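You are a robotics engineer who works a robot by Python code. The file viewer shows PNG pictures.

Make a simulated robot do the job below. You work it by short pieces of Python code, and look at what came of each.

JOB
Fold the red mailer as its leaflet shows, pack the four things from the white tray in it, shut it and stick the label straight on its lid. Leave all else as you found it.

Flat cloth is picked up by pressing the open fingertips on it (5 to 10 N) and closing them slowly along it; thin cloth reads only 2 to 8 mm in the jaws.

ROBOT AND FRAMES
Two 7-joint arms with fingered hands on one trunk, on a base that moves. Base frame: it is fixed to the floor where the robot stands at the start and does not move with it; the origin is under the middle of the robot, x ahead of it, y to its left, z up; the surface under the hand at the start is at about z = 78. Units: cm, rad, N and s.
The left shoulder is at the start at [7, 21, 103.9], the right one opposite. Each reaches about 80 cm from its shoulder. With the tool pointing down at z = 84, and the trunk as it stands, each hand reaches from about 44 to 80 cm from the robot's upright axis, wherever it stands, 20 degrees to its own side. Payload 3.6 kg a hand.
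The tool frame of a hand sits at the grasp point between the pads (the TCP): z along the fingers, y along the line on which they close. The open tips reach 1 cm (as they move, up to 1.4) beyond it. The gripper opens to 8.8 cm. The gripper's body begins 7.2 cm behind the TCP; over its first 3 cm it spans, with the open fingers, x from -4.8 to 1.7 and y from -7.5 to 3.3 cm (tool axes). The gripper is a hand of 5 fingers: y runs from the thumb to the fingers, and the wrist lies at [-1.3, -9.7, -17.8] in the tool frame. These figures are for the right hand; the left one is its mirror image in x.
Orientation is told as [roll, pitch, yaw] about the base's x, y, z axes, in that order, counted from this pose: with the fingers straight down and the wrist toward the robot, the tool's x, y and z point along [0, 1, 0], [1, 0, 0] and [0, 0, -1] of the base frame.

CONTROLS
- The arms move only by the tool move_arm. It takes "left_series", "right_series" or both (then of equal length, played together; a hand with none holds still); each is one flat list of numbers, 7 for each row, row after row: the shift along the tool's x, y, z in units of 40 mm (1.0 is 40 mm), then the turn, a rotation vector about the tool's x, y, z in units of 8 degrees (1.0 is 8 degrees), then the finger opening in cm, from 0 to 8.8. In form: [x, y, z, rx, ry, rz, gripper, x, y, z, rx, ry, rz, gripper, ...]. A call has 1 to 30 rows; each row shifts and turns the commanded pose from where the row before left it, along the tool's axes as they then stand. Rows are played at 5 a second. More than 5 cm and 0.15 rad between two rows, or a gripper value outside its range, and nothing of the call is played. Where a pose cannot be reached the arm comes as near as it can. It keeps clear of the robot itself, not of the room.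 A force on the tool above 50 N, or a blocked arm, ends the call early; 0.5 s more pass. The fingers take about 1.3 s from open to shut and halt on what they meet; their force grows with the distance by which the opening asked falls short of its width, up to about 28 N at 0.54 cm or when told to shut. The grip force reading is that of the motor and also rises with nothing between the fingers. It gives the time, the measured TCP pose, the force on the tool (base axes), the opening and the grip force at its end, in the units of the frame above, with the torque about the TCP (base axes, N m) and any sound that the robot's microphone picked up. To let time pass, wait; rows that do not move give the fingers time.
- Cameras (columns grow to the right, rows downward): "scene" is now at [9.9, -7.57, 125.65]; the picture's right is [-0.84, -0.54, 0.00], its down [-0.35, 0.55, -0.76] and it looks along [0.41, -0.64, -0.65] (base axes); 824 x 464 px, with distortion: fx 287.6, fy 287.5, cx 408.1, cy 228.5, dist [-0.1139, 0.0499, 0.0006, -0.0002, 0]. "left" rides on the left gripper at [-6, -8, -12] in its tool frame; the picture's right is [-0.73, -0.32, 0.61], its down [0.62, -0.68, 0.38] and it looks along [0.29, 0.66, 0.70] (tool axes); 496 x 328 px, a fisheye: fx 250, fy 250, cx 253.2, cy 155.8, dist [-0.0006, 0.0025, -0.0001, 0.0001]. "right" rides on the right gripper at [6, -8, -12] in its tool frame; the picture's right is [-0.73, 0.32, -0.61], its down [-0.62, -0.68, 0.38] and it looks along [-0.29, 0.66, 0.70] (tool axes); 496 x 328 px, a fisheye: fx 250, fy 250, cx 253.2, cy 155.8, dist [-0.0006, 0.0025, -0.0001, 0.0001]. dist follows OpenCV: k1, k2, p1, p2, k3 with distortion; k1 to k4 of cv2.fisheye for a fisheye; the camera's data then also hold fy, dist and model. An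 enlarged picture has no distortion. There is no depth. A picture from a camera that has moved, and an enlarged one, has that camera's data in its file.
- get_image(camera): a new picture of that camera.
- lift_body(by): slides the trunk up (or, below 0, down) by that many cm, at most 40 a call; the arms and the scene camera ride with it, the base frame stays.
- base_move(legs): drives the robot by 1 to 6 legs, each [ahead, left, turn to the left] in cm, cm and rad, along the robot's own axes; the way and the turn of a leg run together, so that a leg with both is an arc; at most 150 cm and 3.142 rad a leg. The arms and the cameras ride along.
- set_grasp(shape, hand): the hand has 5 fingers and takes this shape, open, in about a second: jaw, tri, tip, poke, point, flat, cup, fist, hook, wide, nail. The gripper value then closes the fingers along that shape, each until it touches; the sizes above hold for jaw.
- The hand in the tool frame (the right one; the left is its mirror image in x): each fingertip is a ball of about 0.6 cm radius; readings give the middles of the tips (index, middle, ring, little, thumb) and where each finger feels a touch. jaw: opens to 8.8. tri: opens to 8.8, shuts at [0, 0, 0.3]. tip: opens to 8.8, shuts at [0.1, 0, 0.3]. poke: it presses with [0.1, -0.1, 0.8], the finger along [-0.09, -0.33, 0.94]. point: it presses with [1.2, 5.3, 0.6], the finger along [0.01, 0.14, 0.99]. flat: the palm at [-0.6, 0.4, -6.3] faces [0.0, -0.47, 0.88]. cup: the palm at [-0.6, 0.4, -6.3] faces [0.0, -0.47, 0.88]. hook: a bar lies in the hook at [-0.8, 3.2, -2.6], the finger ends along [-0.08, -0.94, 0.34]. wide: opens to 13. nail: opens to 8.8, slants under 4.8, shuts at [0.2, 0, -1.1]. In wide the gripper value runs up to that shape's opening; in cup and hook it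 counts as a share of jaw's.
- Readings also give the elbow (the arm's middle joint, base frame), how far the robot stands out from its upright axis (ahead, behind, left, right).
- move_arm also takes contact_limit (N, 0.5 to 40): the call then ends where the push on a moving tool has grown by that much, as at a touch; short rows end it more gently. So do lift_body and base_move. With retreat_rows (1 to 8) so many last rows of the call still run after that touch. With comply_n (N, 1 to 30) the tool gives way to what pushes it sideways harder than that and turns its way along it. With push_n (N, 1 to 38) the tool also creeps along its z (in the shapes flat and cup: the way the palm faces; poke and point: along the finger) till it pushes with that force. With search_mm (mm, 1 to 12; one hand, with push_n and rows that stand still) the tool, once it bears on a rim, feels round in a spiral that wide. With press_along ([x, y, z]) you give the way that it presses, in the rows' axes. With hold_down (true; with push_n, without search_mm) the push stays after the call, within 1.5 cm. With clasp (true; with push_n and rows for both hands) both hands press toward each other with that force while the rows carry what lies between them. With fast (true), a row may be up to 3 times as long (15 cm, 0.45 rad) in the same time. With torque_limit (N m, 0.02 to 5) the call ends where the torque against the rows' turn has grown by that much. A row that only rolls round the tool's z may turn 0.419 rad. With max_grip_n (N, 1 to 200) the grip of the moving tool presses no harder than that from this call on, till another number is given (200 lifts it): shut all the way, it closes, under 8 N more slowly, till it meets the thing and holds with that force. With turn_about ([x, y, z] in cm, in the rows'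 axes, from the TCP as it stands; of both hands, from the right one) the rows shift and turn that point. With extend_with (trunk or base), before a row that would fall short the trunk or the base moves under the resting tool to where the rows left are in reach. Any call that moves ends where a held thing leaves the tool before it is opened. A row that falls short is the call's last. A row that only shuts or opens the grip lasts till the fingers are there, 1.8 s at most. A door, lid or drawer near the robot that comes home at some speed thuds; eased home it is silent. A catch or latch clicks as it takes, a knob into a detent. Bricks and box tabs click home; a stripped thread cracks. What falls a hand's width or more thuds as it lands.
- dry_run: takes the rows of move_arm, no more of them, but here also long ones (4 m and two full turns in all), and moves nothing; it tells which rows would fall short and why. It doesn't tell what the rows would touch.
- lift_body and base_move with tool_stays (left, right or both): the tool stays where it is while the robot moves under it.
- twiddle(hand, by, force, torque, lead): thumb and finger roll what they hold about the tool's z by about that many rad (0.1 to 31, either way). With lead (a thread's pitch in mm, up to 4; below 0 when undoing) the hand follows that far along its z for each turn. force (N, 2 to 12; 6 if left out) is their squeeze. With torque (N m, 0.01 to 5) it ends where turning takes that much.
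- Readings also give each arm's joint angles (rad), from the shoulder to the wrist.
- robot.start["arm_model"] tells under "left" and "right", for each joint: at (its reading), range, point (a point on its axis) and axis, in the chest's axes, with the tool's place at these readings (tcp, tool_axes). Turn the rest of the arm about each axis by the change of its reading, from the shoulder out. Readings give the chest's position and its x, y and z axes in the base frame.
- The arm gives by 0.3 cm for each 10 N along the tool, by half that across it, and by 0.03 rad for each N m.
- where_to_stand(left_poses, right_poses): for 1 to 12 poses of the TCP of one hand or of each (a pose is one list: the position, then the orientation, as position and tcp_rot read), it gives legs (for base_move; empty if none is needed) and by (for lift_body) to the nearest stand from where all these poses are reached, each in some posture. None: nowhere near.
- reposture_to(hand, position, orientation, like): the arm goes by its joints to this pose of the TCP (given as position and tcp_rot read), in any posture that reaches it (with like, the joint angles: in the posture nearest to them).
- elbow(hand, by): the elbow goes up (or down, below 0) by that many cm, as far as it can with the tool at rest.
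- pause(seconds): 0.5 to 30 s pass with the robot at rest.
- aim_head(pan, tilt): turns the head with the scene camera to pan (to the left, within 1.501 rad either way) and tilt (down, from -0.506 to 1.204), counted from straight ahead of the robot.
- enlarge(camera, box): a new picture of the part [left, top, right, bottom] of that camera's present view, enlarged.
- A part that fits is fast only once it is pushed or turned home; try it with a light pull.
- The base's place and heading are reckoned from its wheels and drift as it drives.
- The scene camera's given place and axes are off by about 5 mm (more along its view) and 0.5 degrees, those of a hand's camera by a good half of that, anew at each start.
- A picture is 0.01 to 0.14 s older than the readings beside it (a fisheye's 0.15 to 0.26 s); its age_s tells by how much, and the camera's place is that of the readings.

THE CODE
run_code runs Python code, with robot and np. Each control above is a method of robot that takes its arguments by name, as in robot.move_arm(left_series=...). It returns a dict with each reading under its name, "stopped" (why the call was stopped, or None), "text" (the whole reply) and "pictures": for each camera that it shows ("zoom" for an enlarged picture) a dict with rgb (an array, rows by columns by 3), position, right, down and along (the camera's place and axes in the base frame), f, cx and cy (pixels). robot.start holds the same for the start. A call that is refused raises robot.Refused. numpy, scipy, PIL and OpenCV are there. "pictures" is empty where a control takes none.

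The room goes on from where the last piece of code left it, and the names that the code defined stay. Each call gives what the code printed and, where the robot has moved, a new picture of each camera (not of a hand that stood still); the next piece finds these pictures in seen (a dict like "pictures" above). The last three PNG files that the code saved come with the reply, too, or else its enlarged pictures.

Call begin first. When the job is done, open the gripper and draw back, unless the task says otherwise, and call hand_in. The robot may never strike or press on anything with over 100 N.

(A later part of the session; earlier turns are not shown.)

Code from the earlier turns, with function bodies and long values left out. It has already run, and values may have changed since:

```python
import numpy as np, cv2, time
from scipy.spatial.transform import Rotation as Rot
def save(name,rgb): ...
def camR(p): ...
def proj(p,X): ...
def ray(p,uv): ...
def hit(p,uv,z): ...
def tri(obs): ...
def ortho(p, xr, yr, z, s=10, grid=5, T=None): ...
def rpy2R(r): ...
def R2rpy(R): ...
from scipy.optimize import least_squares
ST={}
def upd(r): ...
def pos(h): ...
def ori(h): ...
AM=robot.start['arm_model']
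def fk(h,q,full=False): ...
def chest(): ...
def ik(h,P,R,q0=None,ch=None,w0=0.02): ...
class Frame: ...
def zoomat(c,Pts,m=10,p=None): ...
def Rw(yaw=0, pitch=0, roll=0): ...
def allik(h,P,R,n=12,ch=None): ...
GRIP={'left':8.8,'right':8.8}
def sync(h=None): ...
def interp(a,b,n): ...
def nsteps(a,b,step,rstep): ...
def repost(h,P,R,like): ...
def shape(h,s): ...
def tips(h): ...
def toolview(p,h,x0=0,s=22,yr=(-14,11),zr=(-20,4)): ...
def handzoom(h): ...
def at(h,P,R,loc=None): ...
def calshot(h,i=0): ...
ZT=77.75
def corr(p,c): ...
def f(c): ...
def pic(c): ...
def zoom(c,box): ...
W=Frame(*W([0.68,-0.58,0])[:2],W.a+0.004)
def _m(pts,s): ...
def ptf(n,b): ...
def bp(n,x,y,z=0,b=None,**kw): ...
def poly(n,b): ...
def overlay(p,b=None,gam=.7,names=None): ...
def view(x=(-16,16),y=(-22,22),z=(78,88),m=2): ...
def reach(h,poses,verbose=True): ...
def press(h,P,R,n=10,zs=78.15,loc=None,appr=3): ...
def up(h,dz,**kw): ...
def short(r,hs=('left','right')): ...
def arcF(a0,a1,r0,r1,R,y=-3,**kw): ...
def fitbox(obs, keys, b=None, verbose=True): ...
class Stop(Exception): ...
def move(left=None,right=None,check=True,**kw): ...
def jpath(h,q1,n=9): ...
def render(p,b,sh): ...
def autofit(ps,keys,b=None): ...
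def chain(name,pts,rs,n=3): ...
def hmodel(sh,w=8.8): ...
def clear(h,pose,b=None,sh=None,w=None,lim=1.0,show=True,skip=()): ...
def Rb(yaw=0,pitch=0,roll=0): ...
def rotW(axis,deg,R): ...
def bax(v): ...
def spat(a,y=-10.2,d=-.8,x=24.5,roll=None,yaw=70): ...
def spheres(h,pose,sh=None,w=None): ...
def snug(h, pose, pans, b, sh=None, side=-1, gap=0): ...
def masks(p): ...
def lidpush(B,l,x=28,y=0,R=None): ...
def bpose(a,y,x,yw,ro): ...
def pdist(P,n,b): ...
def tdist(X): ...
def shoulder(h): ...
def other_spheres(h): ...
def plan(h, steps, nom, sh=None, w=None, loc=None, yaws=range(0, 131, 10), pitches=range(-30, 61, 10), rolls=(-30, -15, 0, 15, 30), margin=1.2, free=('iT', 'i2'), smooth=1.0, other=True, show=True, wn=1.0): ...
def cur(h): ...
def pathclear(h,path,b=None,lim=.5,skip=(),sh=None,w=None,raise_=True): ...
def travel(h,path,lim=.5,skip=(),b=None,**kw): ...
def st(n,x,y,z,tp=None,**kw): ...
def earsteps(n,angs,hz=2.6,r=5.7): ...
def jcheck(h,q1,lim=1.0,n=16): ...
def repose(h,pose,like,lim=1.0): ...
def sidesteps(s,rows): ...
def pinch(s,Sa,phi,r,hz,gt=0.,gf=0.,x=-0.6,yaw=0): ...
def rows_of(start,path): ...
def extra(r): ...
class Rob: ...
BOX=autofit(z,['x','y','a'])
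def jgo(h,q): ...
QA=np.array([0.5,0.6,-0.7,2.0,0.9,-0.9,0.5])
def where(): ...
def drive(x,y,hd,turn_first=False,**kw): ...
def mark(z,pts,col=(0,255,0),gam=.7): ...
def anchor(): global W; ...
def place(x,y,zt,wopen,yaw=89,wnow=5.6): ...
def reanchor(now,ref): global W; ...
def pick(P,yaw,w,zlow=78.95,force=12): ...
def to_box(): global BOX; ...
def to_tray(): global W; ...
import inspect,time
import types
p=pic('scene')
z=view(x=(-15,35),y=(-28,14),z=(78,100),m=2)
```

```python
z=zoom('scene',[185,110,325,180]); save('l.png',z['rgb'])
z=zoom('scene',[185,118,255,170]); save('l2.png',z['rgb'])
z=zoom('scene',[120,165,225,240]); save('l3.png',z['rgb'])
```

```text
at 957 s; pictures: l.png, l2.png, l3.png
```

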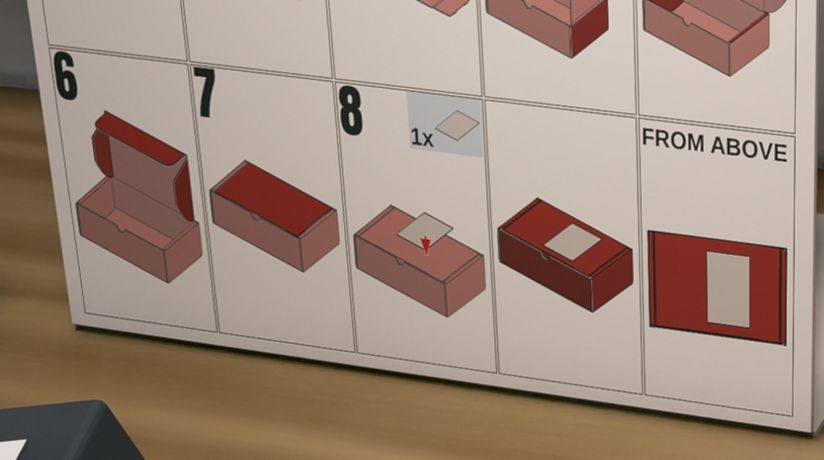

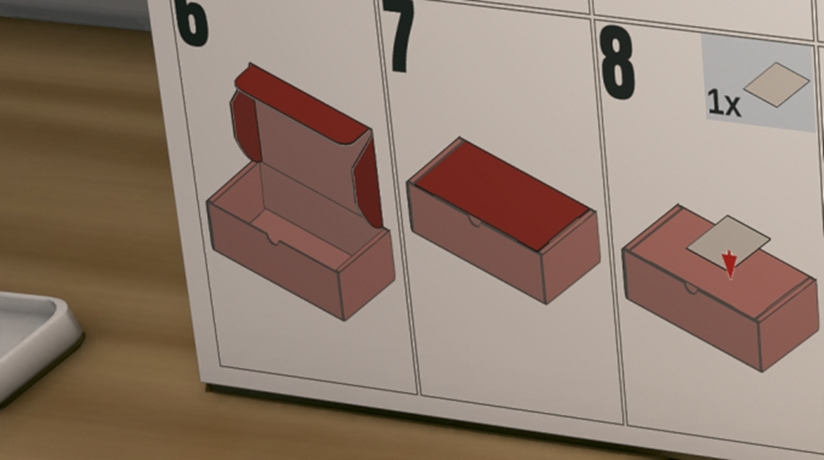

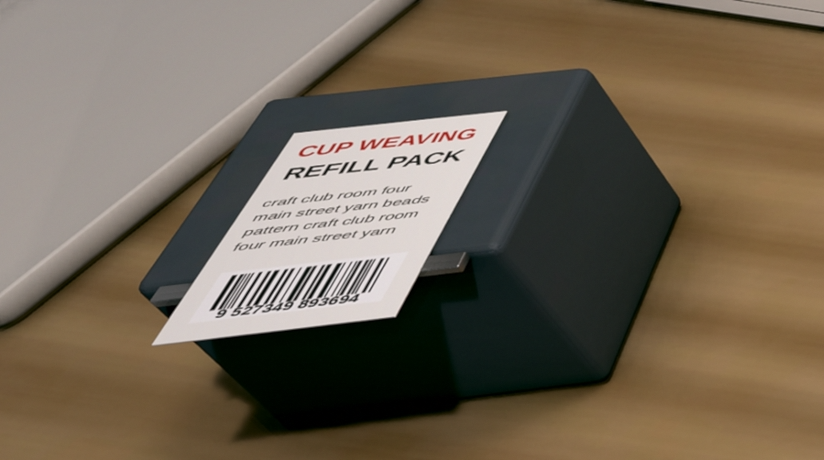

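```python
print(ST.keys())
print(W.inv(pos('right')),W.inv(pos('left')),ST['right_joint angles'],ST['left_joint angles'],chest()[0])
up('right',6,quiet=True)
r=upd(robot.base_move(legs=[[-22,0,0]])); sync(); print(where(),r['stopped'])
r=upd(robot.lift_body(by=8)); sync()
print(W.inv(pos('right')),chest()[0])
jpath('left',np.array(QA))
```

```text
dict_keys(['stopped', 'clock', 'left_position', 'left_tcp_rot', 'left_ft_force', 'left_ft_torque', 'left_width', 'left_finger_force', 'left_shape', 'left_fingertips', 'left_joint angles', 'left_elbow', 'right_position', 'right_tcp_rot', 'right_ft_force', 'right_ft_torque', 'right_width', 'right_finger_force', 'right_shape', 'right_fingertips', 'right_joint angles', 'right_elbow', 'trunk travel left (down, up)', 'robot x, y, heading', 'stands out', 'chest position', 'chest axes', 'head pan, tilt', 'arm_model', 'text', 'left_mean force', 'right_mean force', "left joints allow a turn about the tool's z of", "right joints allow a turn about the tool's z of", 'right_touch', 'stopped in row 9 (right hand)', 'right hand out of reach, approached as far as the arm can', 'left_touch', 'stopped in row 5 (left hand)', 'left_still pressing with', 'stopped in row 4 (left hand)', 'left hand out of reach, approached as far as the arm can', 'stopped in row 7 (left hand)', 'stopped in row 6 (left hand)', 'the right forearm leant on something, up to 4 N', 'stopped in row 21 (right hand)', 'stopped in row 4 (right hand)', 'right_still pressing with', 'heard', 'stopped in row 3 (right hand)', 'stopped in row 8 (right hand)', 'stopped in row 7 (right hand)'])
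[ -6.63728096 -17.66044352  97.86      ] [-40.87337949  11.50315292  46.77      ] [1.435, 1.194, -1.091, 2.201, 1.644, -1.253, 0.152] [-0.686, 0.204, -0.01, 1.759, 0.508, -0.871, 0.592] [-11.73 -66.76 106.74]
[-72.72926762 -16.0242896   14.45736379] None
[-26.51940178 -23.27621344 111.88      ] [-31.94 -70.19 114.57]
[-61.   6.  55.] [-65.  13.  73.] [-89.   8.  89.]
[-52.   5.  58.] [-59.  13.  75.] [-85.  10.  88.]
[-45.   4.  62.] [-54.  13.  78.] [-82.  13.  86.]
[-39.   3.  66.] [-49.  13.  81.] [-78.  15.  86.]
[-35.   2.  71.] [-45.  13.  85.] [-74.  17.  86.]
[-31.   1.  76.] [-42.  12.  89.] [-70.  19.  87.]
[-29.  -0.  81.] [-40.  12.  93.] [-67.  21.  88.]
[-27.  -1.  85.] [-38.  11.  97.] [-64.  23.  90.]
[-26.  -2.  89.] [-37.  11. 101.] [-61.  25.  92.]
at 961 s; pictures: scene, right, left
```

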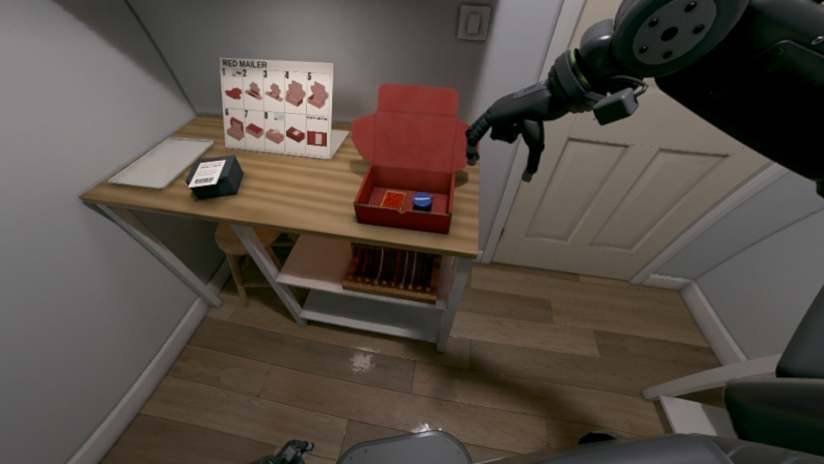

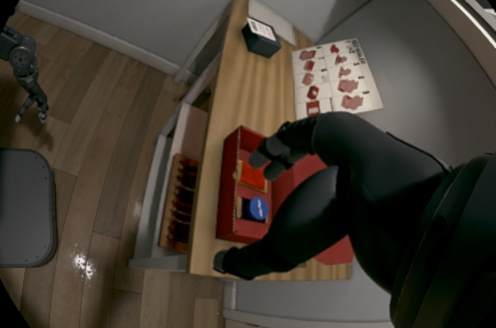

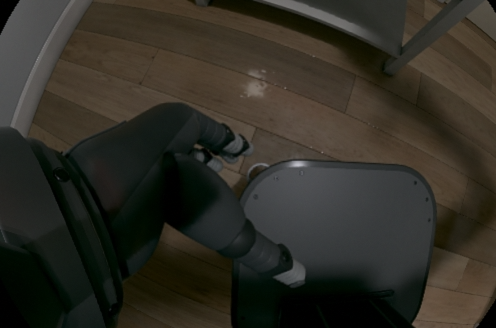

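```python
jgo('left',np.array(QA))
print(W.inv(pos('left')),ori('left').round(2))
import dis
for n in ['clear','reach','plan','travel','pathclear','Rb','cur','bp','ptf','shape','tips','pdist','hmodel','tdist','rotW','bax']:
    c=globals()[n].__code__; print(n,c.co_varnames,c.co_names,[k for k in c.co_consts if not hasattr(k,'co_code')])
print(cur('left'))
for m in hmodel('jaw',3): print(m[0],np.round(m[1],1),m[2],end='; ')
```

```text
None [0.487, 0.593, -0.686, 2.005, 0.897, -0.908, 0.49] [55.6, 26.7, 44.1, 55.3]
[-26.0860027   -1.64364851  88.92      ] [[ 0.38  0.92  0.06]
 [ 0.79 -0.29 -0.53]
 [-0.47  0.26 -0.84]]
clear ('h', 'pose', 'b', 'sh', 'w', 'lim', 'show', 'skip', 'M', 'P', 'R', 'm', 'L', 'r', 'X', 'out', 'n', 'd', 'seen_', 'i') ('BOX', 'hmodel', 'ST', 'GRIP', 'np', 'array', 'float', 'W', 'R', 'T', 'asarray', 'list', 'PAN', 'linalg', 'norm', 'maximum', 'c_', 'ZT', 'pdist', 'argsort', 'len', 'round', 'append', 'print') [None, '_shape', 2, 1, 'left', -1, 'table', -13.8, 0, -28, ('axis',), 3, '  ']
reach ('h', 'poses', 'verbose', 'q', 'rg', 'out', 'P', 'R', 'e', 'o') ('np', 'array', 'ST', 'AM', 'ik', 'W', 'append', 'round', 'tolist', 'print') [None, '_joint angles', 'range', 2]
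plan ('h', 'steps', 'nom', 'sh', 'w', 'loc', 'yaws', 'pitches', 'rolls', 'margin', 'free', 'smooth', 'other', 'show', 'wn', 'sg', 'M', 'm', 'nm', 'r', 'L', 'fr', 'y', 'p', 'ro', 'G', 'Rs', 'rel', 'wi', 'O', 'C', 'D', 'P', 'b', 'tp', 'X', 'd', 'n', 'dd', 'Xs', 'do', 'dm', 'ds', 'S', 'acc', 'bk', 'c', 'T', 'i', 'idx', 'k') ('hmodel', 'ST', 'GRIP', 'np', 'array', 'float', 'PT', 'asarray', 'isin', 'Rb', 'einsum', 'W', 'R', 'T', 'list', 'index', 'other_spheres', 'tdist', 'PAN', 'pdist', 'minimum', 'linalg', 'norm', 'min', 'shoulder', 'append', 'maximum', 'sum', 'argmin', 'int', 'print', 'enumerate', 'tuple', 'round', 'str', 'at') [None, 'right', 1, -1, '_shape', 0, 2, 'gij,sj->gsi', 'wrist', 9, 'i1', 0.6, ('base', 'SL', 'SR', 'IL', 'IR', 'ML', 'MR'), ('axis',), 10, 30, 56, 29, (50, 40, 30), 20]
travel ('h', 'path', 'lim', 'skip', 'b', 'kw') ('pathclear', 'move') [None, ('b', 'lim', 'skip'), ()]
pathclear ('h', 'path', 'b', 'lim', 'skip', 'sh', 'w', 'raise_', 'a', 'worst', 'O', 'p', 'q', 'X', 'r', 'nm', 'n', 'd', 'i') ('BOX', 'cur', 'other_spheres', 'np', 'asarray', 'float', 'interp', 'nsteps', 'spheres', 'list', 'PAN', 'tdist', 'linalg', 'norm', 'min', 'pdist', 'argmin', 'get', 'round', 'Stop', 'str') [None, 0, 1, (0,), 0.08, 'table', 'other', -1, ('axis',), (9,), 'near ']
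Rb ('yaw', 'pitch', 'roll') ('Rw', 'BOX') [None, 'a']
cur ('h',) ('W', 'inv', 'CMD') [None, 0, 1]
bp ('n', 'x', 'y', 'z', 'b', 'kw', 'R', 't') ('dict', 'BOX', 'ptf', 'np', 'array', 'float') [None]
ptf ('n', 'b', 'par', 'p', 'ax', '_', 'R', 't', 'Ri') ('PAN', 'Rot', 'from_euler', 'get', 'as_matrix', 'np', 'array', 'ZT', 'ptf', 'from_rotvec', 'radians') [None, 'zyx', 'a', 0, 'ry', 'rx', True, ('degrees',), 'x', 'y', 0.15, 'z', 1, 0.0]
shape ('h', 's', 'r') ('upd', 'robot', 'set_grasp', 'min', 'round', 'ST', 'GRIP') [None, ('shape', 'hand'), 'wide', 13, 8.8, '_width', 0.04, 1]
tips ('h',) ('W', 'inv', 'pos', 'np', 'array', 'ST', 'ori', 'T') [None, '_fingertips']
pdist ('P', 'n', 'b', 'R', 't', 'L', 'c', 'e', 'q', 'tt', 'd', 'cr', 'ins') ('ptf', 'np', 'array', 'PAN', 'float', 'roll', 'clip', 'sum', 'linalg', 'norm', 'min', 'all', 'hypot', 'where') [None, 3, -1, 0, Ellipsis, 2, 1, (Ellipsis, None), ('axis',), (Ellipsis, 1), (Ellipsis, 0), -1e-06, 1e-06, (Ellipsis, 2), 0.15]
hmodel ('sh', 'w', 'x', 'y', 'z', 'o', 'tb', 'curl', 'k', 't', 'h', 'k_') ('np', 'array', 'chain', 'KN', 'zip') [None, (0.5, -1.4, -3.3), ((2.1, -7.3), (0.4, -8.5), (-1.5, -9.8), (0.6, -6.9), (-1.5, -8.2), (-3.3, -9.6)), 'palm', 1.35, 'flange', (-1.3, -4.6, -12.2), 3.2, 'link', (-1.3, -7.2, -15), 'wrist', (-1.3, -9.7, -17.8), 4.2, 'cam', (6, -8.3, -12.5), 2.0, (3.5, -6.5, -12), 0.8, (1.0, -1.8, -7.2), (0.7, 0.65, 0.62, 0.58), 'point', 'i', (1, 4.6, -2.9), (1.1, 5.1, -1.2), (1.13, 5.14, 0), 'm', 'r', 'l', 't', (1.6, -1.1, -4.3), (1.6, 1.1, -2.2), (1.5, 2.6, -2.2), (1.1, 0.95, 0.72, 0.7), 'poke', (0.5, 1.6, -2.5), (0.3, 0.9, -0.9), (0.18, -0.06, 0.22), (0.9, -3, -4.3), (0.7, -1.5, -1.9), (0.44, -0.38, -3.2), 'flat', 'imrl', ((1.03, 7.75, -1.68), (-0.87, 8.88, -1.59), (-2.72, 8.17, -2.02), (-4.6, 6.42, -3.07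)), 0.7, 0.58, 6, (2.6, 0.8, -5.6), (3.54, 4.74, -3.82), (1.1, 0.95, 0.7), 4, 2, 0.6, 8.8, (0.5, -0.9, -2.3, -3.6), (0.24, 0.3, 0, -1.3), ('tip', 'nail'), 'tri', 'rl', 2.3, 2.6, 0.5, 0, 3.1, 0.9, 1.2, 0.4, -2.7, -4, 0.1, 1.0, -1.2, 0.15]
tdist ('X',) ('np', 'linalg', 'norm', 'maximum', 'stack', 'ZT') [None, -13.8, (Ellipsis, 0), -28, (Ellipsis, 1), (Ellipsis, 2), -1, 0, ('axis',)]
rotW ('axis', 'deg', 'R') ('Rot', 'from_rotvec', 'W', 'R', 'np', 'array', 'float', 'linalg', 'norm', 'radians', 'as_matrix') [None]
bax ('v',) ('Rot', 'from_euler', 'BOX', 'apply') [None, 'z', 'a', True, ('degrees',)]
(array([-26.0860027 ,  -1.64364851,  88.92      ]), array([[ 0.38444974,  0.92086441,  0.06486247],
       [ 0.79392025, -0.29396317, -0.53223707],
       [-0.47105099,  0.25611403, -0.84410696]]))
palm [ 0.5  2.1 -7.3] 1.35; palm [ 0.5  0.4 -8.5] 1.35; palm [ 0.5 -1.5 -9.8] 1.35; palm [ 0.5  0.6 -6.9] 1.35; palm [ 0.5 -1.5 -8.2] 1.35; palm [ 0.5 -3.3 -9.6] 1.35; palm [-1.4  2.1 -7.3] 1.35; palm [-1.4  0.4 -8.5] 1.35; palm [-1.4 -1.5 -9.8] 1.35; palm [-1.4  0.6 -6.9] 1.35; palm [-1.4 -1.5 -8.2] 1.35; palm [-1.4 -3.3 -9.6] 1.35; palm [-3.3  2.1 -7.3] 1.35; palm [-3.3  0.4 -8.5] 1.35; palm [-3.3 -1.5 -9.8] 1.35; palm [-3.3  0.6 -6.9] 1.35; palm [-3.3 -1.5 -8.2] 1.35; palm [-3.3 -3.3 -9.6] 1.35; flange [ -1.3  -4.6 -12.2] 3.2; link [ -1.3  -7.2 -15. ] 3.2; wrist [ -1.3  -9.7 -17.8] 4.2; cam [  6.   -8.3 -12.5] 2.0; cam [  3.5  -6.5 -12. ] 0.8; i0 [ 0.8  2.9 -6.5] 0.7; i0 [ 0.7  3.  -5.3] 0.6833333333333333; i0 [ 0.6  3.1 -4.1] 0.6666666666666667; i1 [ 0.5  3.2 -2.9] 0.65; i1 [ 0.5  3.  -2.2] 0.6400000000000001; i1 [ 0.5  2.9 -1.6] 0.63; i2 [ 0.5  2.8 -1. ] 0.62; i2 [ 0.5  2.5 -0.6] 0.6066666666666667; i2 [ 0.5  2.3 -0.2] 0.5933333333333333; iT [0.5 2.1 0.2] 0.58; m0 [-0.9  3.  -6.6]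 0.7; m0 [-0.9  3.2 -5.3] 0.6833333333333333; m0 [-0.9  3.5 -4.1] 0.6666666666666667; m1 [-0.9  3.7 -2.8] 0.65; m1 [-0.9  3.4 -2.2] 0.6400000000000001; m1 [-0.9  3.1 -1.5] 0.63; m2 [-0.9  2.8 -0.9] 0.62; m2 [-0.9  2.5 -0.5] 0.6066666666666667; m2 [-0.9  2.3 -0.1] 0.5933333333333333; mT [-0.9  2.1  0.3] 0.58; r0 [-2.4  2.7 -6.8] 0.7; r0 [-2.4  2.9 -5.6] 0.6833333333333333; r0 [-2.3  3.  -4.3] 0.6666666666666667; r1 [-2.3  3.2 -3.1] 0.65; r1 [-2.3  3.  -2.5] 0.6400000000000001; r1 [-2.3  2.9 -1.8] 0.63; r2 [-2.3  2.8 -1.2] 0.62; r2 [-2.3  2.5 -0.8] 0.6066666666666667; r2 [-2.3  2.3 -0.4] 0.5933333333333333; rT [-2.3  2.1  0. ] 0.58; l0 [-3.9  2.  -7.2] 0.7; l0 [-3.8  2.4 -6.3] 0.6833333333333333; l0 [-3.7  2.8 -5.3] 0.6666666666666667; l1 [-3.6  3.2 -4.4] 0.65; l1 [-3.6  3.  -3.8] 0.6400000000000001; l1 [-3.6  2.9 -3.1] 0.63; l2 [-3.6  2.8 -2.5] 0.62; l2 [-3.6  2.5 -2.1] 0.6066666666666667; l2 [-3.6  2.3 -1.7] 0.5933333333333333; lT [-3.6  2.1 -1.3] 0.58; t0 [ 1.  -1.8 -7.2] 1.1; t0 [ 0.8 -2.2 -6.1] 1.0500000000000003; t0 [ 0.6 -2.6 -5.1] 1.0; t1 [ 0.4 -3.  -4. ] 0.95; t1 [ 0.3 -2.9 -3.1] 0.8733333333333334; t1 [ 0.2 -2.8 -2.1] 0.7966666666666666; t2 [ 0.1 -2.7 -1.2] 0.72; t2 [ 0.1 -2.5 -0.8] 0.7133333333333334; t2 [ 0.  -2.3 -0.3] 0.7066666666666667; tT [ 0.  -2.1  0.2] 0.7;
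at 964 s; pictures: scene, left
```

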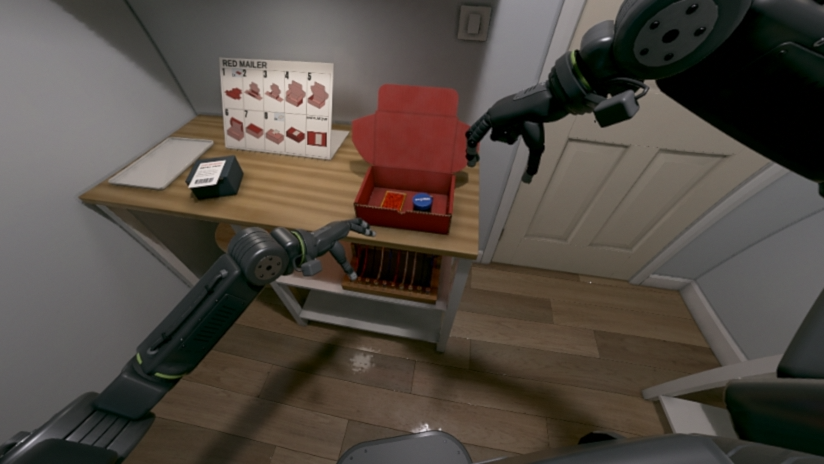

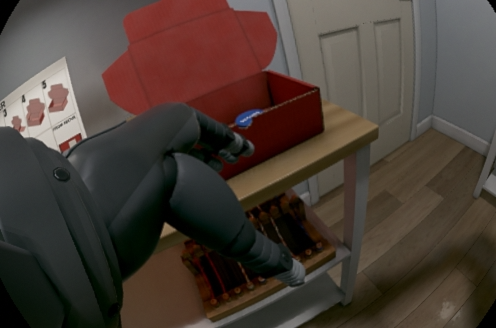

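```python
c0,C0=chest(); x0,y0,h0=where()
def RZ(d): return Rot.from_euler('z',d,degrees=True).as_matrix()
CH_OFF=RZ(-h0)@(W.inv(c0)-np.array([x0,y0,0])); CH_R=RZ(-h0)@W.R.T@C0
print(CH_OFF.round(2),CH_R.round(3))
def chest_at(x,y,hd,z):
    o=RZ(hd)@CH_OFF; return (W([x+o[0],y+o[1],z]),W.R@RZ(hd)@CH_R)
RG={h:np.array([j['range'] for j in (AM[h]['joints'] if isinstance(AM[h],dict) and 'joints' in AM[h] else AM[h])]) for h in('left','right')} if True else None
print(RG)
```

```text
[  0.23   0.26 114.76] [[ 1.     0.002  0.002]
 [-0.002  1.    -0.001]
 [-0.002  0.001  1.   ]]
Traceback (most recent call last):
  File "code118", line 7, in <module>
    RG={h:np.array([j['range'] for j in (AM[h]['joints'] if isinstance(AM[h],dict) and 'joints' in AM[h] else AM[h])]) for h in('left','right')} if True else None
                    ~^^^^^^^^^
TypeError: string indices must be integers, not 'str'
at 964 s; pictures: none, as the robot has not moved
```

```python
print(AM['right'].keys()); RG={h:np.array(AM[h]['range']) for h in('left','right')}; print(RG)
def seq(h,poses,q0,ch=None):
    q=np.array(q0); out=[]
    for p in poses:
        q,e=ik(h,W(p[0]),p[1],q,ch=ch); mg=np.minimum(q-RG[h][:,0],RG[h][:,1]-q); out.append((q.copy(),e,mg.min(),int(mg.argmin())))
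    return out
def showseq(o):
    for q,e,m,i in o: print('   ',np.round(q,2),'e=%.2f m=%.2f(%d)'%(e,m,i+1))
TP=[(-22,0,27),(-10,3,27),(-3,10,27),(-3,20,25),(-6,40,15),(-10,60,5),(-14,80,-3),(-16,100,-10)]
def tpose(l,T,d,y=-4,r=5.0,yaw=0):
    b=dict(BOX,lid=l,T=T); ph=b['B']-90+l+T
    return (bp('T',30.2+r,y,0,b),Rb(yaw,ph+d,0)),b
def bpt(x,y,z): return np.array([BOX['x'],BOX['y'],ZT])+bax([x,y,z])
HL=(bpt(-2,11.8,4.8),Rb(-90,0,0))
for stand in [(-52,-6,0,108),(-50,-4,0,110),(-52,-4,0,112)]:
    ch=chest_at(*stand); print(stand)
    ps=[tpose(*t)[0] for t in TP]
    a=allik('right',W(ps[0][0]),ps[0][1],ch=ch); 
    showseq(seq('right',ps,ST['right_joint angles'],ch))
    showseq(seq('left',[HL],ST['left_joint angles'],ch))
```

```text
dict_keys(['at', 'range', 'point', 'axis', 'slides', 'tcp', 'tool_axes'])
{'left': array([[-1.15192,  2.96706],
       [-0.40143,  2.56563],
       [-2.56563,  2.56563],
       [ 0.03491,  2.51327],
       [-2.86234,  2.86234],
       [-1.41372,  1.41372],
       [-3.00197,  3.00197]]), 'right': array([[-1.15192,  2.96706],
       [-0.40143,  2.56563],
       [-2.56563,  2.56563],
       [ 0.03491,  2.51327],
       [-2.86234,  2.86234],
       [-1.41372,  1.41372],
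       [-3.00197,  3.00197]])}
(-52, -6, 0, 108)
    [ 1.89  0.29 -1.69  1.11  1.36 -1.27  0.92] e=0.00 m=0.14(6)
    [ 1.94  0.47 -1.71  1.6   1.04 -1.27  1.29] e=0.00 m=0.14(6)
    [ 1.93  0.55 -1.73  1.9   0.72 -1.36  1.55] e=0.00 m=0.05(6)
    [ 1.97  0.56 -1.83  2.01  0.55 -1.39  1.7 ] e=0.00 m=0.02(6)
    [ 2.12  0.49 -2.08  2.08  0.44 -1.39  1.97] e=0.00 m=0.02(6)
    [ 2.29  0.3  -2.38  2.11  0.39 -1.39  2.31] e=0.00 m=0.02(6)
    [ 2.35  0.15 -2.55  2.09  0.33 -1.39  2.53] e=1.61 m=0.02(6)
    [ 2.24  0.27 -2.55  2.07  0.08 -1.39  2.48] e=5.16 m=0.02(6)
    [ 0.97  0.67 -0.97  1.69  1.59 -1.35 -0.81] e=0.00 m=0.07(6)
(-50, -4, 0, 110)
    [ 1.81  0.42 -1.59  1.3   1.24 -1.33  0.98] e=0.00 m=0.09(6)
    [ 1.82  0.58 -1.6   1.75  0.94 -1.35  1.3 ] e=0.00 m=0.06(6)
    [ 1.89  0.64 -1.73  2.03  0.66 -1.39  1.58] e=0.00 m=0.02(6)
    [ 2.02  0.62 -1.94  2.13  0.52 -1.39  1.8 ] e=0.00 m=0.02(6)
    [ 2.22  0.49 -2.25  2.19  0.41 -1.39  2.12] e=0.00 m=0.02(6)
    [ 2.39  0.22 -2.55  2.21  0.38 -1.39  2.52] e=0.14 m=0.02(6)
    [ 2.32  0.28 -2.55  2.18  0.23 -1.39  2.48] e=2.82 m=0.02(6)
    [ 0.91  0.63 -1.28  2.13 -0.76 -1.39  1.45] e=0.00 m=0.02(6)
    [ 0.94  0.67 -1.02  1.75  1.54 -1.28 -0.75] e=0.00 m=0.14(6)
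(-52, -4, 0, 112)
    [ 1.7   0.37 -1.5   1.2   1.14 -1.33  0.92] e=0.00 m=0.09(6)
    [ 1.7   0.55 -1.5   1.67  0.85 -1.36  1.23] e=0.00 m=0.06(6)
    [ 1.73  0.63 -1.62  1.96  0.57 -1.39  1.5 ] e=0.00 m=0.02(6)
    [ 1.85  0.63 -1.83  2.05  0.42 -1.39  1.71] e=0.00 m=0.02(6)
    [ 2.07  0.52 -2.18  2.11  0.33 -1.39  2.05] e=0.00 m=0.02(6)
    [ 2.29  0.23 -2.55  2.12  0.32 -1.39  2.5 ] e=0.09 m=0.02(6)
    [ 2.22  0.29 -2.55  2.1   0.16 -1.39  2.47] e=2.63 m=0.02(6)
    [ 0.99  0.63 -1.39  2.03 -0.76 -1.39  1.58] e=0.00 m=0.02(6)
    [ 0.91  0.61 -1.    1.64  1.51 -1.29 -0.83] e=0.00 m=0.13(6)
at 964 s; pictures: none, as the robot has not moved
```

```python
def ikm(h,pose,q0,ch=None,wm=1.0,w0=0.02):
    # IK with a pull toward joint-range middle near the limits
    c,C=ch or chest(); P=C.T@(W(pose[0])-c); R=C.T@pose[1]; lo,hi=RG[h].T; q0=np.clip(q0,lo+.01,hi-.01)
    def f(q):
        p,r=fk(h,q); mg=np.minimum(q-lo,hi-q)
        return np.r_[(p-P),30*Rot.from_matrix(r@R.T).as_rotvec(),w0*(q-q0),wm*np.maximum(0,.45-mg)*.3]
    s=least_squares(f,q0,bounds=(lo,hi)); return s.x,np.linalg.norm(s.fun[:6])
def sols(h,pose,ch=None,n=10,seed=0):
    rs=np.random.RandomState(seed); out=[]
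    for k in range(n):
        q0=np.array([rs.uniform(0,2),rs.uniform(0,1.3),rs.uniform(-1.8,.5),rs.uniform(1,2.2),rs.uniform(-2,2),rs.choice([-.8,.8]),rs.uniform(-2,2)])
        q,e=ikm(h,pose,q0,ch)
        if e<.15 and not any(np.abs(q-o).max()<.35 for o in out): out.append(q)
    return out
ch=chest_at(-54,-5,0,110)
ps=[tpose(*t)[0] for t in TP]
for i in (0,3,5,7):
    print(i,ps[i][0].round(1))
    for q in sols('right',ps[i],ch): 
        c,C=ch; pts=fk('right',q,True)[2]; print('   ',q.round(2),'elbow',W.inv(C@pts[3]+c).round())
```

```text
0 [ 15.3 -13.1 103.2]
    [ 2.03  0.2  -2.12  1.01  1.72 -1.01  0.87] elbow [-19. -29. 122.]
    [ 2.04  0.2  -2.13  1.01 -1.42  1.01 -2.28] elbow [-19. -29. 122.]
3 [  7.3 -12.7 105.2]
    [ 0.68 -0.26 -0.24  1.96 -0.41 -1.41  0.14] elbow [-26. -17.  89.]
    [ 2.21  0.44 -2.21  1.96  0.6  -1.17  1.98] elbow [-23. -37. 126.]
    [ 2.24  0.42 -2.25  1.96 -2.54  1.16 -1.14] elbow [-23. -36. 127.]
5 [  6.6 -12.6 103.4]
    [ 0.54 -0.06 -0.4   2.04 -0.46 -1.17  0.39] elbow [-29. -23.  85.]
    [ 2.24  0.29 -2.43  2.04 -2.82  1.35 -0.8 ] elbow [-22. -33. 127.]
7 [  6.7 -12.6 100.4]
    [ 0.34  0.04 -0.47  1.97 -0.89 -0.69  0.83] elbow [-34. -26.  82.]
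    [ 0.54  0.32 -0.75  1.97  2.26  0.97 -2.01] elbow [-30. -33.  86.]
at 964 s; pictures: none, as the robot has not moved
```

```python
def tpose(l,T,d,y=-4,r=5.0,rho=0):
    b=dict(BOX,lid=l,T=T); ph=b['B']-90+l+T
    R=Rb(0,ph+d,0)@Rot.from_euler('y',rho,degrees=True).as_matrix()
    return (bp('T',30.2+r,y,0,b),R),b
p,_=tpose(-3,20,25,rho=30); print((W.R.T@p[1]).round(2))
def seqm(h,poses,q0,ch=None):
    q=np.array(q0); out=[]
    for p in poses:
        q,e=ikm(h,p,q,ch,w0=.05); mg=np.minimum(q-RG[h][:,0],RG[h][:,1]-q); out.append((q.copy(),e,mg.min(),int(mg.argmin())))
    return out
TP=[(-22,0,35),(-10,3,30),(-3,10,27),(-3,20,22),(-6,40,10),(-10,60,0),(-14,80,-8),(-16,100,-15)]
t0=time.time()
for stand in [(-52,-5,0,112),(-50,-5,0,120)]:
  ch=chest_at(*stand)
  for rho in (-30,0,30):
    ps=[tpose(*t,rho=rho)[0] for t in TP]
    for q in sols('right',ps[4],ch,n=6):
        if q[5]>0: continue
        o=seqm('right',ps[4::-1],q,ch)[::-1]+seqm('right',ps[5:],q,ch)
        print(stand,rho,q.round(1),'e',max(x[1] for x in o).round(2),'m',[round(x[2],2) for x in o],'q6',[round(x[0][5],1) for x in o])
  print('left',[q.round(2) for q in sols('left',HL,ch,n=5)])
print(time.time()-t0)
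```

```text
[[-0.25  0.8   0.54]
 [ 0.88 -0.05  0.47]
 [ 0.4   0.6  -0.7 ]]
(-52, -5, 0, 112) -30 [ 0.6 -0.4 -0.4  1.8 -1.1 -1.4  0.1] e 4.23 m [np.float64(0.0), np.float64(0.0), np.float64(0.0), np.float64(0.0), np.float64(0.04), np.float64(0.1), np.float64(0.18), np.float64(0.26)] q6 [np.float64(-1.4), np.float64(-1.4), np.float64(-1.4), np.float64(-1.4), np.float64(-1.4), np.float64(-1.3), np.float64(-1.2), np.float64(-1.1)]
(-52, -5, 0, 112) -30 [ 2.4 -0.1 -2.5  1.8  1.  -1.4  2. ] e 9.94 m [np.float64(0.17), np.float64(0.16), np.float64(0.1), np.float64(0.06), np.float64(0.0), np.float64(0.0), np.float64(0.0), np.float64(0.0)] q6 [np.float64(-1.2), np.float64(-1.3), np.float64(-1.3), np.float64(-1.4), np.float64(-1.4), np.float64(-1.4), np.float64(-1.4), np.float64(-1.4)]
(-52, -5, 0, 112) 0 [ 0.6 -0.1 -0.4  2.1 -0.4 -1.4  0.3] e 4.22 m [np.float64(0.0), np.float64(0.0), np.float64(0.0), np.float64(0.0), np.float64(0.01), np.float64(0.16), np.float64(0.36), np.float64(0.45)] q6 [np.float64(-1.4), np.float64(-1.4), np.float64(-1.4), np.float64(-1.4), np.float64(-1.4), np.float64(-1.3), np.float64(-1.0), np.float64(-0.8)]
(-52, -5, 0, 112) 0 [ 2.2  0.4 -2.3  2.1  0.5 -1.3  2.1] e 5.92 m [np.float64(0.45), np.float64(0.42), np.float64(0.3), np.float64(0.23), np.float64(0.13), np.float64(0.01), np.float64(0.0), np.float64(0.0)] q6 [np.float64(-1.0), np.float64(-1.0), np.float64(-1.1), np.float64(-1.2), np.float64(-1.3), np.float64(-1.4), np.float64(-1.4), np.float64(-1.4)]
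(-52, -5, 0, 112) 30 [ 0.8  0.7 -0.7  2.1  0.3 -1.   1.2] e 0.0 m [np.float64(0.44), np.float64(0.44), np.float64(0.43), np.float64(0.42), np.float64(0.41), np.float64(0.39), np.float64(0.42), np.float64(0.48)] q6 [np.float64(-1.0), np.float64(-1.0), np.float64(-1.0), np.float64(-1.0), np.float64(-1.0), np.float64(-0.9), np.float64(-0.7), np.float64(-0.4)]
left [array([ 1.29,  0.73, -1.55,  1.64, -1.3 ,  0.96,  2.25]), array([ 1.28,  0.73, -1.53,  1.64,  1.83, -0.97, -0.89]), array([ 1.69,  0.65, -2.12,  1.64, -0.85,  0.67,  2.03])]
(-50, -5, 0, 120) -30 [ 0.3 -0.3 -0.5  1.9 -1.1 -1.3  0.3] e 2.24 m [np.float64(0.0), np.float64(0.0), np.float64(0.02), np.float64(0.07), np.float64(0.11), np.float64(0.17), np.float64(0.24), np.float64(0.3)] q6 [np.float64(-1.4), np.float64(-1.4), np.float64(-1.4), np.float64(-1.3), np.float64(-1.3), np.float64(-1.2), np.float64(-1.1), np.float64(-1.1)]
(-50, -5, 0, 120) 0 [ 0.3 -0.1 -0.4  2.1 -0.5 -1.2  0.4] e 1.99 m [np.float64(0.0), np.float64(0.0), np.float64(0.0), np.float64(0.08), np.float64(0.2), np.float64(0.35), np.float64(0.45), np.float64(0.45)] q6 [np.float64(-1.4), np.float64(-1.4), np.float64(-1.4), np.float64(-1.3), np.float64(-1.2), np.float64(-1.1), np.float64(-0.9), np.float64(-0.6)]
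(-50, -5, 0, 120) 30 [ 0.3  0.3 -0.3  2.1  0.2 -0.9  0.6] e 0.0 m [np.float64(0.43), np.float64(0.41), np.float64(0.39), np.float64(0.41), np.float64(0.38), np.float64(0.4), np.float64(0.46), np.float64(0.57)] q6 [np.float64(-1.0), np.float64(-1.0), np.float64(-1.0), np.float64(-1.0), np.float64(-0.9), np.float64(-0.7), np.float64(-0.5), np.float64(-0.1)]
(-50, -5, 0, 120) 30 [ 0.6  0.7 -0.8  2.1  0.  -0.8  1.3] e 0.0 m [np.float64(0.44), np.float64(0.43), np.float64(0.45), np.float64(0.41), np.float64(0.38), np.float64(0.4), np.float64(0.46), np.float64(0.57)] q6 [np.float64(-1.0), np.float64(-1.0), np.float64(-1.0), np.float64(-0.9), np.float64(-0.8), np.float64(-0.7), np.float64(-0.5), np.float64(-0.2)]
left [array([ 1.01,  0.7 , -1.4 ,  1.59, -1.49,  0.94,  2.2 ]), array([ 0.98,  0.7 , -1.35,  1.59,  1.63, -0.97, -0.94]), array([ 1.26,  0.7 , -1.76,  1.59,  1.88, -0.74, -1.  ]), array([ 1.5 ,  0.63, -2.12,  1.59, -0.93,  0.55,  1.98])]
13.531538963317871
at 964 s; pictures: none, as the robot has not moved
```

```python
x0,y0,h0=where()
Pl=np.array([x0,y0,0])+RZ(h0)@np.array([46,16,103])
r=move(left=[(Pl,Rw(-70+h0,15,0))],quiet=True); print(ST['left_joint angles'])
drive(-52,-5,0)
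r=upd(robot.lift_body(by=float(112-chest()[0][2]))); sync()
print(W.inv(pos('left')),W.inv(pos('right')),chest()[0])
upd(robot.aim_head(pan=0.0,tilt=0.8))
z=view(x=(-15,25),y=(-28,14),z=(78,102),m=2); save('o.png',overlay(z))
```

```text
[0.829, 0.998, -0.538, 2.042, 1.731, -1.216, -0.401]
at [-52.   -5.3   0.8] 
[ -6.56198664  11.52999551 100.41      ] [ -9.11177605 -23.16016843 109.42      ] [-10.4  -61.35 112.39]
at 971 s; pictures: scene, right, left, o.png
```

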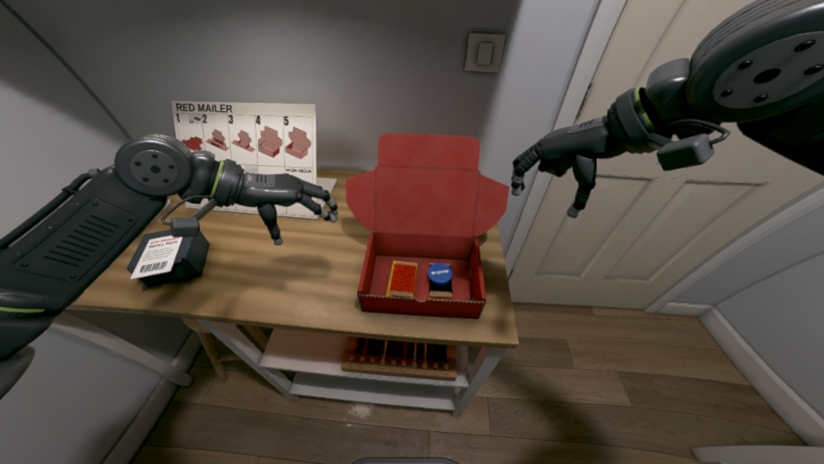

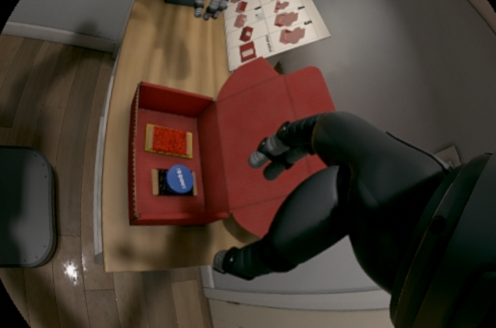

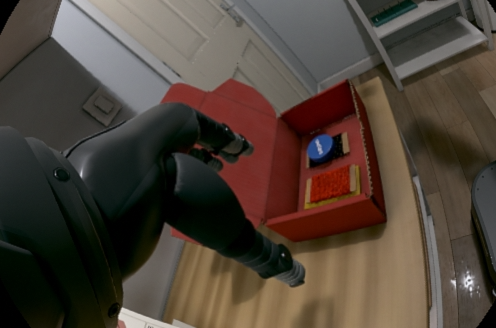

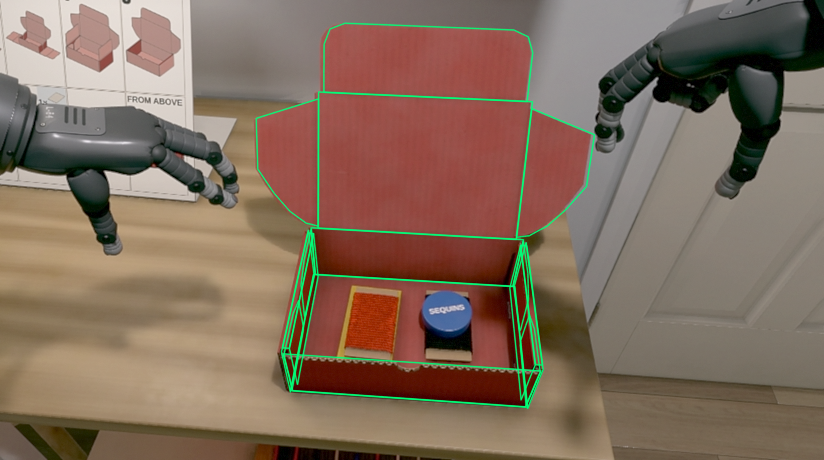

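```python
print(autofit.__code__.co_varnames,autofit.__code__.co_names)
res=autofit([z],['x','y','a','B','lid','T','wL','wR'])
print(res)
print(BOX)
```

```text
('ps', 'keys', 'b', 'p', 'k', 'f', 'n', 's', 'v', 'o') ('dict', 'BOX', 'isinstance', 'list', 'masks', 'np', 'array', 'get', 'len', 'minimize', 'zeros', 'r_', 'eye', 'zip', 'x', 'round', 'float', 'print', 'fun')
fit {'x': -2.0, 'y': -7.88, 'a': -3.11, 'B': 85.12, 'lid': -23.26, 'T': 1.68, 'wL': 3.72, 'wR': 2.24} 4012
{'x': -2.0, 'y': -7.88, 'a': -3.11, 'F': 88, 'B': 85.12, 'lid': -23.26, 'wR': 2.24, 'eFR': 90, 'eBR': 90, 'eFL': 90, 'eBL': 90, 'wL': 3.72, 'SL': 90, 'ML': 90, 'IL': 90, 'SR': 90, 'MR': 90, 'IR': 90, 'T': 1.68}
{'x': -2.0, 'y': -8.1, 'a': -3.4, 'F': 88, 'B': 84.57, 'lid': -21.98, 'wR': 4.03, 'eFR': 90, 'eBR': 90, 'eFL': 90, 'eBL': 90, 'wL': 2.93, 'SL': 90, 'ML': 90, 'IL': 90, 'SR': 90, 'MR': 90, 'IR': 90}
at 971 s; pictures: none, as the robot has not moved
```

```python
BOX.update(res); anchor(); print(where())
HL=(bpt(-2,11.75,4.5),Rb(-90,8,0))
pre=(HL[0]+[0,0,8],HL[1],4.5)
r=travel('left',[pre],lim=1.0,quiet=True); print(ST['left_joint angles'])
clear('left',HL,w=4.5,lim=2.5)
r=move(left=[HL],step=1.0,contact_limit=4,quiet=True); short(r,('left',)); print(ST['left_joint angles'])
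print((tips('left')-bpt(0,0,0))@RZ(BOX['a']))
z=view(x=(-15,25),y=(-28,14),z=(78,102),m=2); save('o.png',overlay(z))
```

```text
[-52.02284057  -5.24379458   0.47367249]
[1.082, 0.723, -1.054, 1.679, 1.801, -1.232, -0.857]
   [('eFL', {'tT': 1.9, 't2': 2.0, 'iT': 2.2}), ('eBL', {'lT': 2.0, 'l2': 2.1, 'rT': 2.2}), ('SL', {'tT': 1.7, 't2': 1.8, 'palm': 2.1}), ('ML', {'l1': 1.9, 'l2': 1.9, 'i0': 1.9}), ('IL', {'lT': 1.6, 'l2': 1.7, 'rT': 1.7})]
L tip=[-3.96  0.88 82.34] F=[ 0.2 -0.4  0.3] w=4.50 g=0.0 |   
[0.937, 0.696, -1.084, 1.6, 1.735, -1.138, -0.995]
[[-2.48904977  8.84512649  4.5937441 ]
 [-0.99892531  8.83256026  4.71528083]
 [ 0.25139199  8.83793692  5.03649375]
 [ 1.69248638  8.80088459  6.13101377]
 [-1.90131356 14.58700567  3.84461817]]
at 976 s; pictures: scene, left, o.png
```

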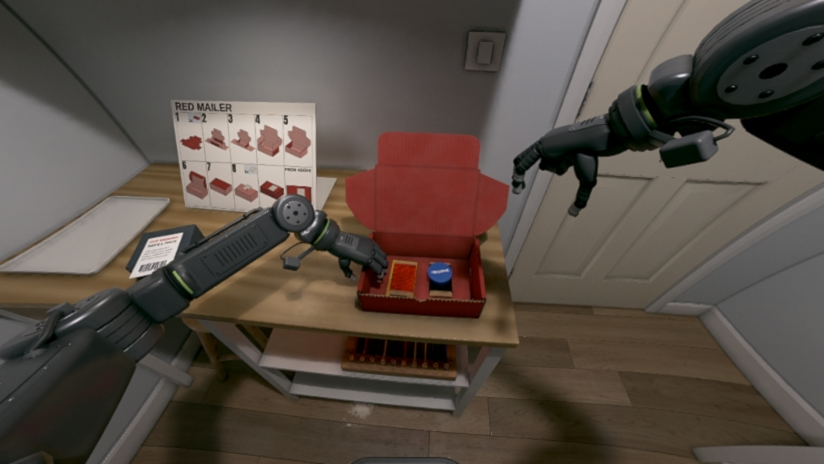

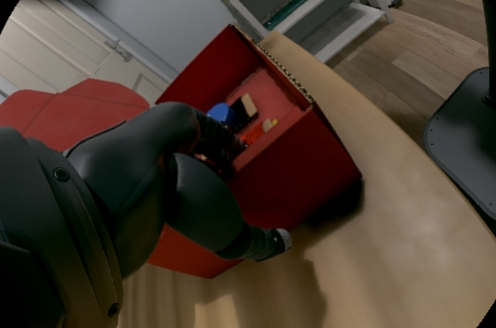

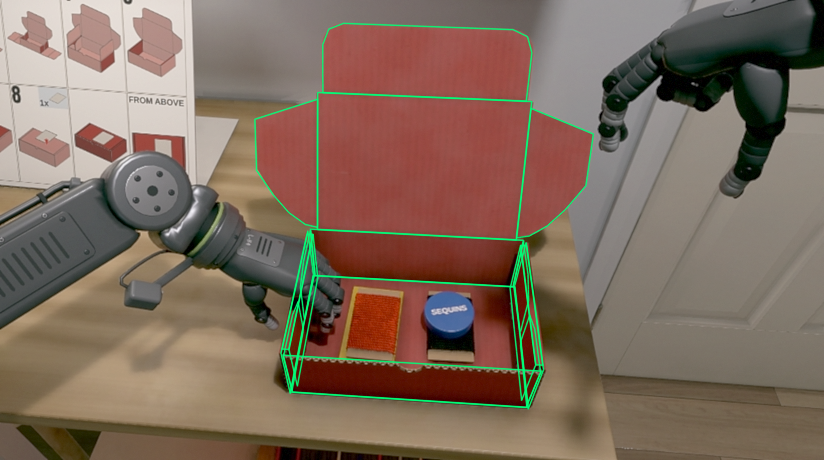

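```python
r=move(left=[(None,None,0.0)],hold=8,max_grip_n=18,quiet=True); short(r,('left',))
r=move(left=[(None,None)],hold=6,push_n=8,hold_down=True,quiet=True); short(r,('left',))
z=view(x=(-15,25),y=(-28,14),z=(78,102),m=2); save('o.png',overlay(z))
L0=BOX['lid']; 
def tp(l,T,d,r=5.0): return tpose(l,T,d,y=-4,r=r,rho=24)
g0,b0=tp(L0,BOX['T'],30); 
pre1=(g0[0]-W.R.T@g0[1][:,2]*0+ (bp('T',42,-4,0)-bp('T',35,-4,0)),g0[1],4.5)
clear('right',g0,w=4.5,lim=2.5); clear('right',pre1,w=4.5,lim=4)
showseq(seq('right',[pre1,g0],ST['right_joint angles'])); print(ST['right_joint angles'])
```

```text
L tip=[-3.59  3.18 82.07] F=[ 0.7  0.5 -0.1] w=0.00 g=17.4 T=[[-0.31, 0.14, 0.39], [0.93, 0.22, 0.38], [2.28, 0.32, 0.05], [3.59, 0.39, -1.11], [0.06, -0.76, 0.3]] |   
L tip=[-3.84  2.96 81.95] F=[0.2 1.7 7.3] w=0.00 g=17.8 T=[[-0.53, 0.18, 0.37], [0.86, 0.22, 0.32], [2.26, 0.29, 0.03], [3.63, 0.36, -1.05], [0.0, -0.82, 0.34]] |   
   [('T', {'r1': -0.5, 'l1': -0.1, 'r2': -0.0})]
   [('T', {'tT': 3.4, 't2': 3.9})]
    [ 1.67  0.44 -1.32  1.1   1.31 -1.1   0.88] e=0.00 m=0.32(6)
    [ 1.56  0.57 -1.36  1.38  1.18 -1.03  1.06] e=0.00 m=0.38(6)
[1.695, 1.161, -1.178, 2.119, 1.792, -1.339, 0.155]
at 981 s; pictures: scene, left, o.png
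```

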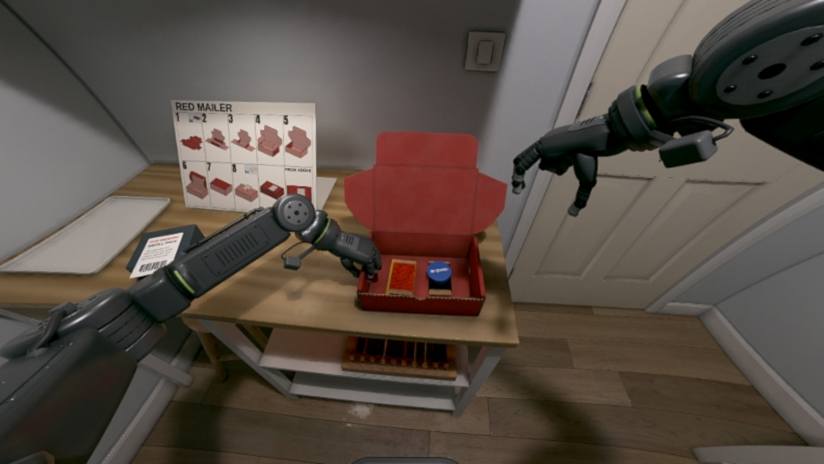

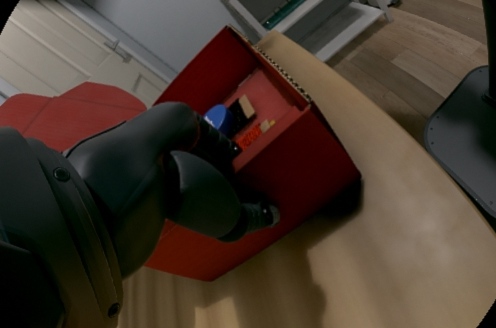

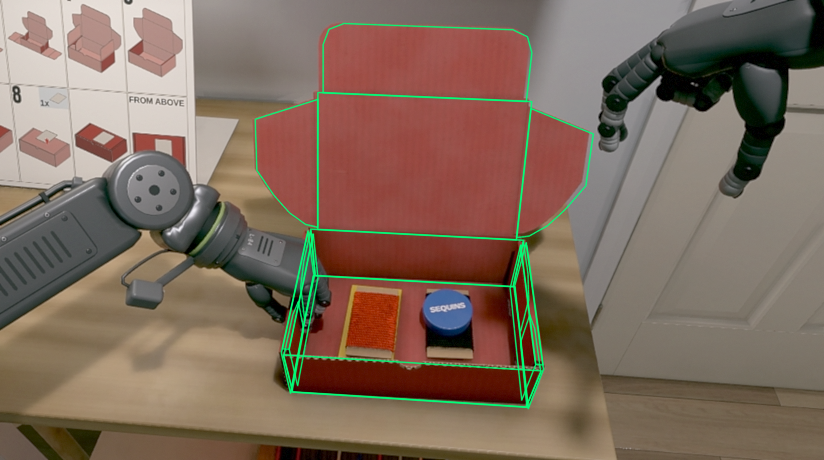

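```python
res=autofit([z],['x','y','a','lid']); BOX.update(res)
shape('right','jaw'); GRIP['right']=8.8
def tpose(l,T,d,y=-4,r=5.0,rho=24):
    b=dict(BOX,lid=l,T=T); ph=b['B']-90+l+T
    R=Rb(0,ph,0)@Rot.from_euler('y',rho,degrees=True).as_matrix()@Rot.from_euler('x',-d,degrees=True).as_matrix()
    return (bp('T',30.2+r,y,0,b),R),b
print((W.R.T@tpose(0,0,20,rho=0)[0][1]).round(2),(W.R.T@Rb(0,15,0)).round(2))
L0=BOX['lid']
TP=[(L0,BOX['T'],25),(-10,3,27),(-3,10,27),(-3,20,22),(-6,40,12),(-10,60,3),(-14,80,-5),(-16,100,-12)]
ps=[tpose(*t) for t in TP]
for p,b in ps: clear('right',p,b=b,w=.3,lim=.6)
g0=ps[0][0]; pre1=(g0[0]+(bp('T',41,-4,0)-bp('T',35,-4,0)),g0[1],4.5)
clear('right',g0,w=4.5,lim=2.5); clear('right',pre1,w=4.5,lim=4)
showseq(seq('right',[pre1]+[p for p,b in ps],ST['right_joint angles']))
r=move(right=[pre1]+[p for p,b in ps],dry=True); print(r['text'][:600])
```

```text
fit {'x': -1.72, 'y': -7.94, 'a': -2.83, 'lid': -23.96} 5535
[[ 0.05  0.96  0.26]
 [ 1.   -0.05 -0.01]
 [ 0.    0.26 -0.97]] [[ 0.05  0.96  0.26]
 [ 1.   -0.05 -0.01]
 [ 0.    0.26 -0.97]]
   [('T', {'lT': -0.6, 'l2': -0.5, 'l1': -0.4})]
   [('T', {'lT': -0.7, 'l2': -0.6, 'l1': -0.5})]
   [('T', {'lT': -0.7, 'l2': -0.6, 'l1': -0.5})]
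   [('T', {'lT': -0.5, 'l2': -0.4, 'tT': -0.2})]
   [('T', {'lT': -0.3, 'tT': -0.1, 'l2': -0.1})]
   [('T', {'tT': -0.1, 'lT': -0.0, 'rT': 0.0})]
   [('T', {'tT': -0.1, 'mT': -0.0, 'iT': -0.0})]
   [('T', {'tT': -0.1, 'mT': -0.1, 'iT': -0.0})]
   [('T', {'l1': 1.2, 'l2': 1.3, 'lT': 1.3})]
   [('T', {'tT': 3.0, 't2': 3.4})]
    [ 1.74  0.34 -1.42  0.96  1.34 -1.21  1.02] e=0.00 m=0.21(6)
    [ 1.66  0.47 -1.46  1.24  1.25 -1.16  1.19] e=0.00 m=0.25(6)
    [ 1.61  0.66 -1.44  1.75  0.84 -1.16  1.56] e=0.00 m=0.25(6)
    [ 1.54  0.74 -1.45  2.01  0.47 -1.2   1.75] e=0.00 m=0.21(6)
    [ 1.5   0.78 -1.46  2.08  0.33 -1.17  1.79] e=0.00 m=0.24(6)
    [ 1.43  0.83 -1.49  2.13  0.11 -1.09  1.82] e=0.00 m=0.32(6)
    [ 1.36  0.85 -1.51  2.13 -0.14 -1.02  1.86] e=0.00 m=0.38(4)
    [ 1.27  0.86 -1.54  2.1  -0.43 -0.96  1.92] e=0.00 m=0.42(4)
    [ 1.18  0.84 -1.58  2.02 -0.81 -0.97  2.04] e=0.00 m=0.45(6)
every row is in reach
right fingertips at the last pose, as now bent (base frame): [[49.4, -72.9, 104.7], [49.9, -74.2, 104.7], [49.8, -75.7, 104.1], [48.9, -77.5, 104.1], [45.6, -73.8, 95.6]]
every row is in reach
right fingertips at the last pose, as now bent (base frame): [[49.4, -72.9, 104.7], [49.9, -74.2, 104.7], [49.8, -75.7, 104.1], [48.9, -77.5, 104.1], [45.6, -73.8, 95.6]]
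at 982 s; pictures: scene, right
```

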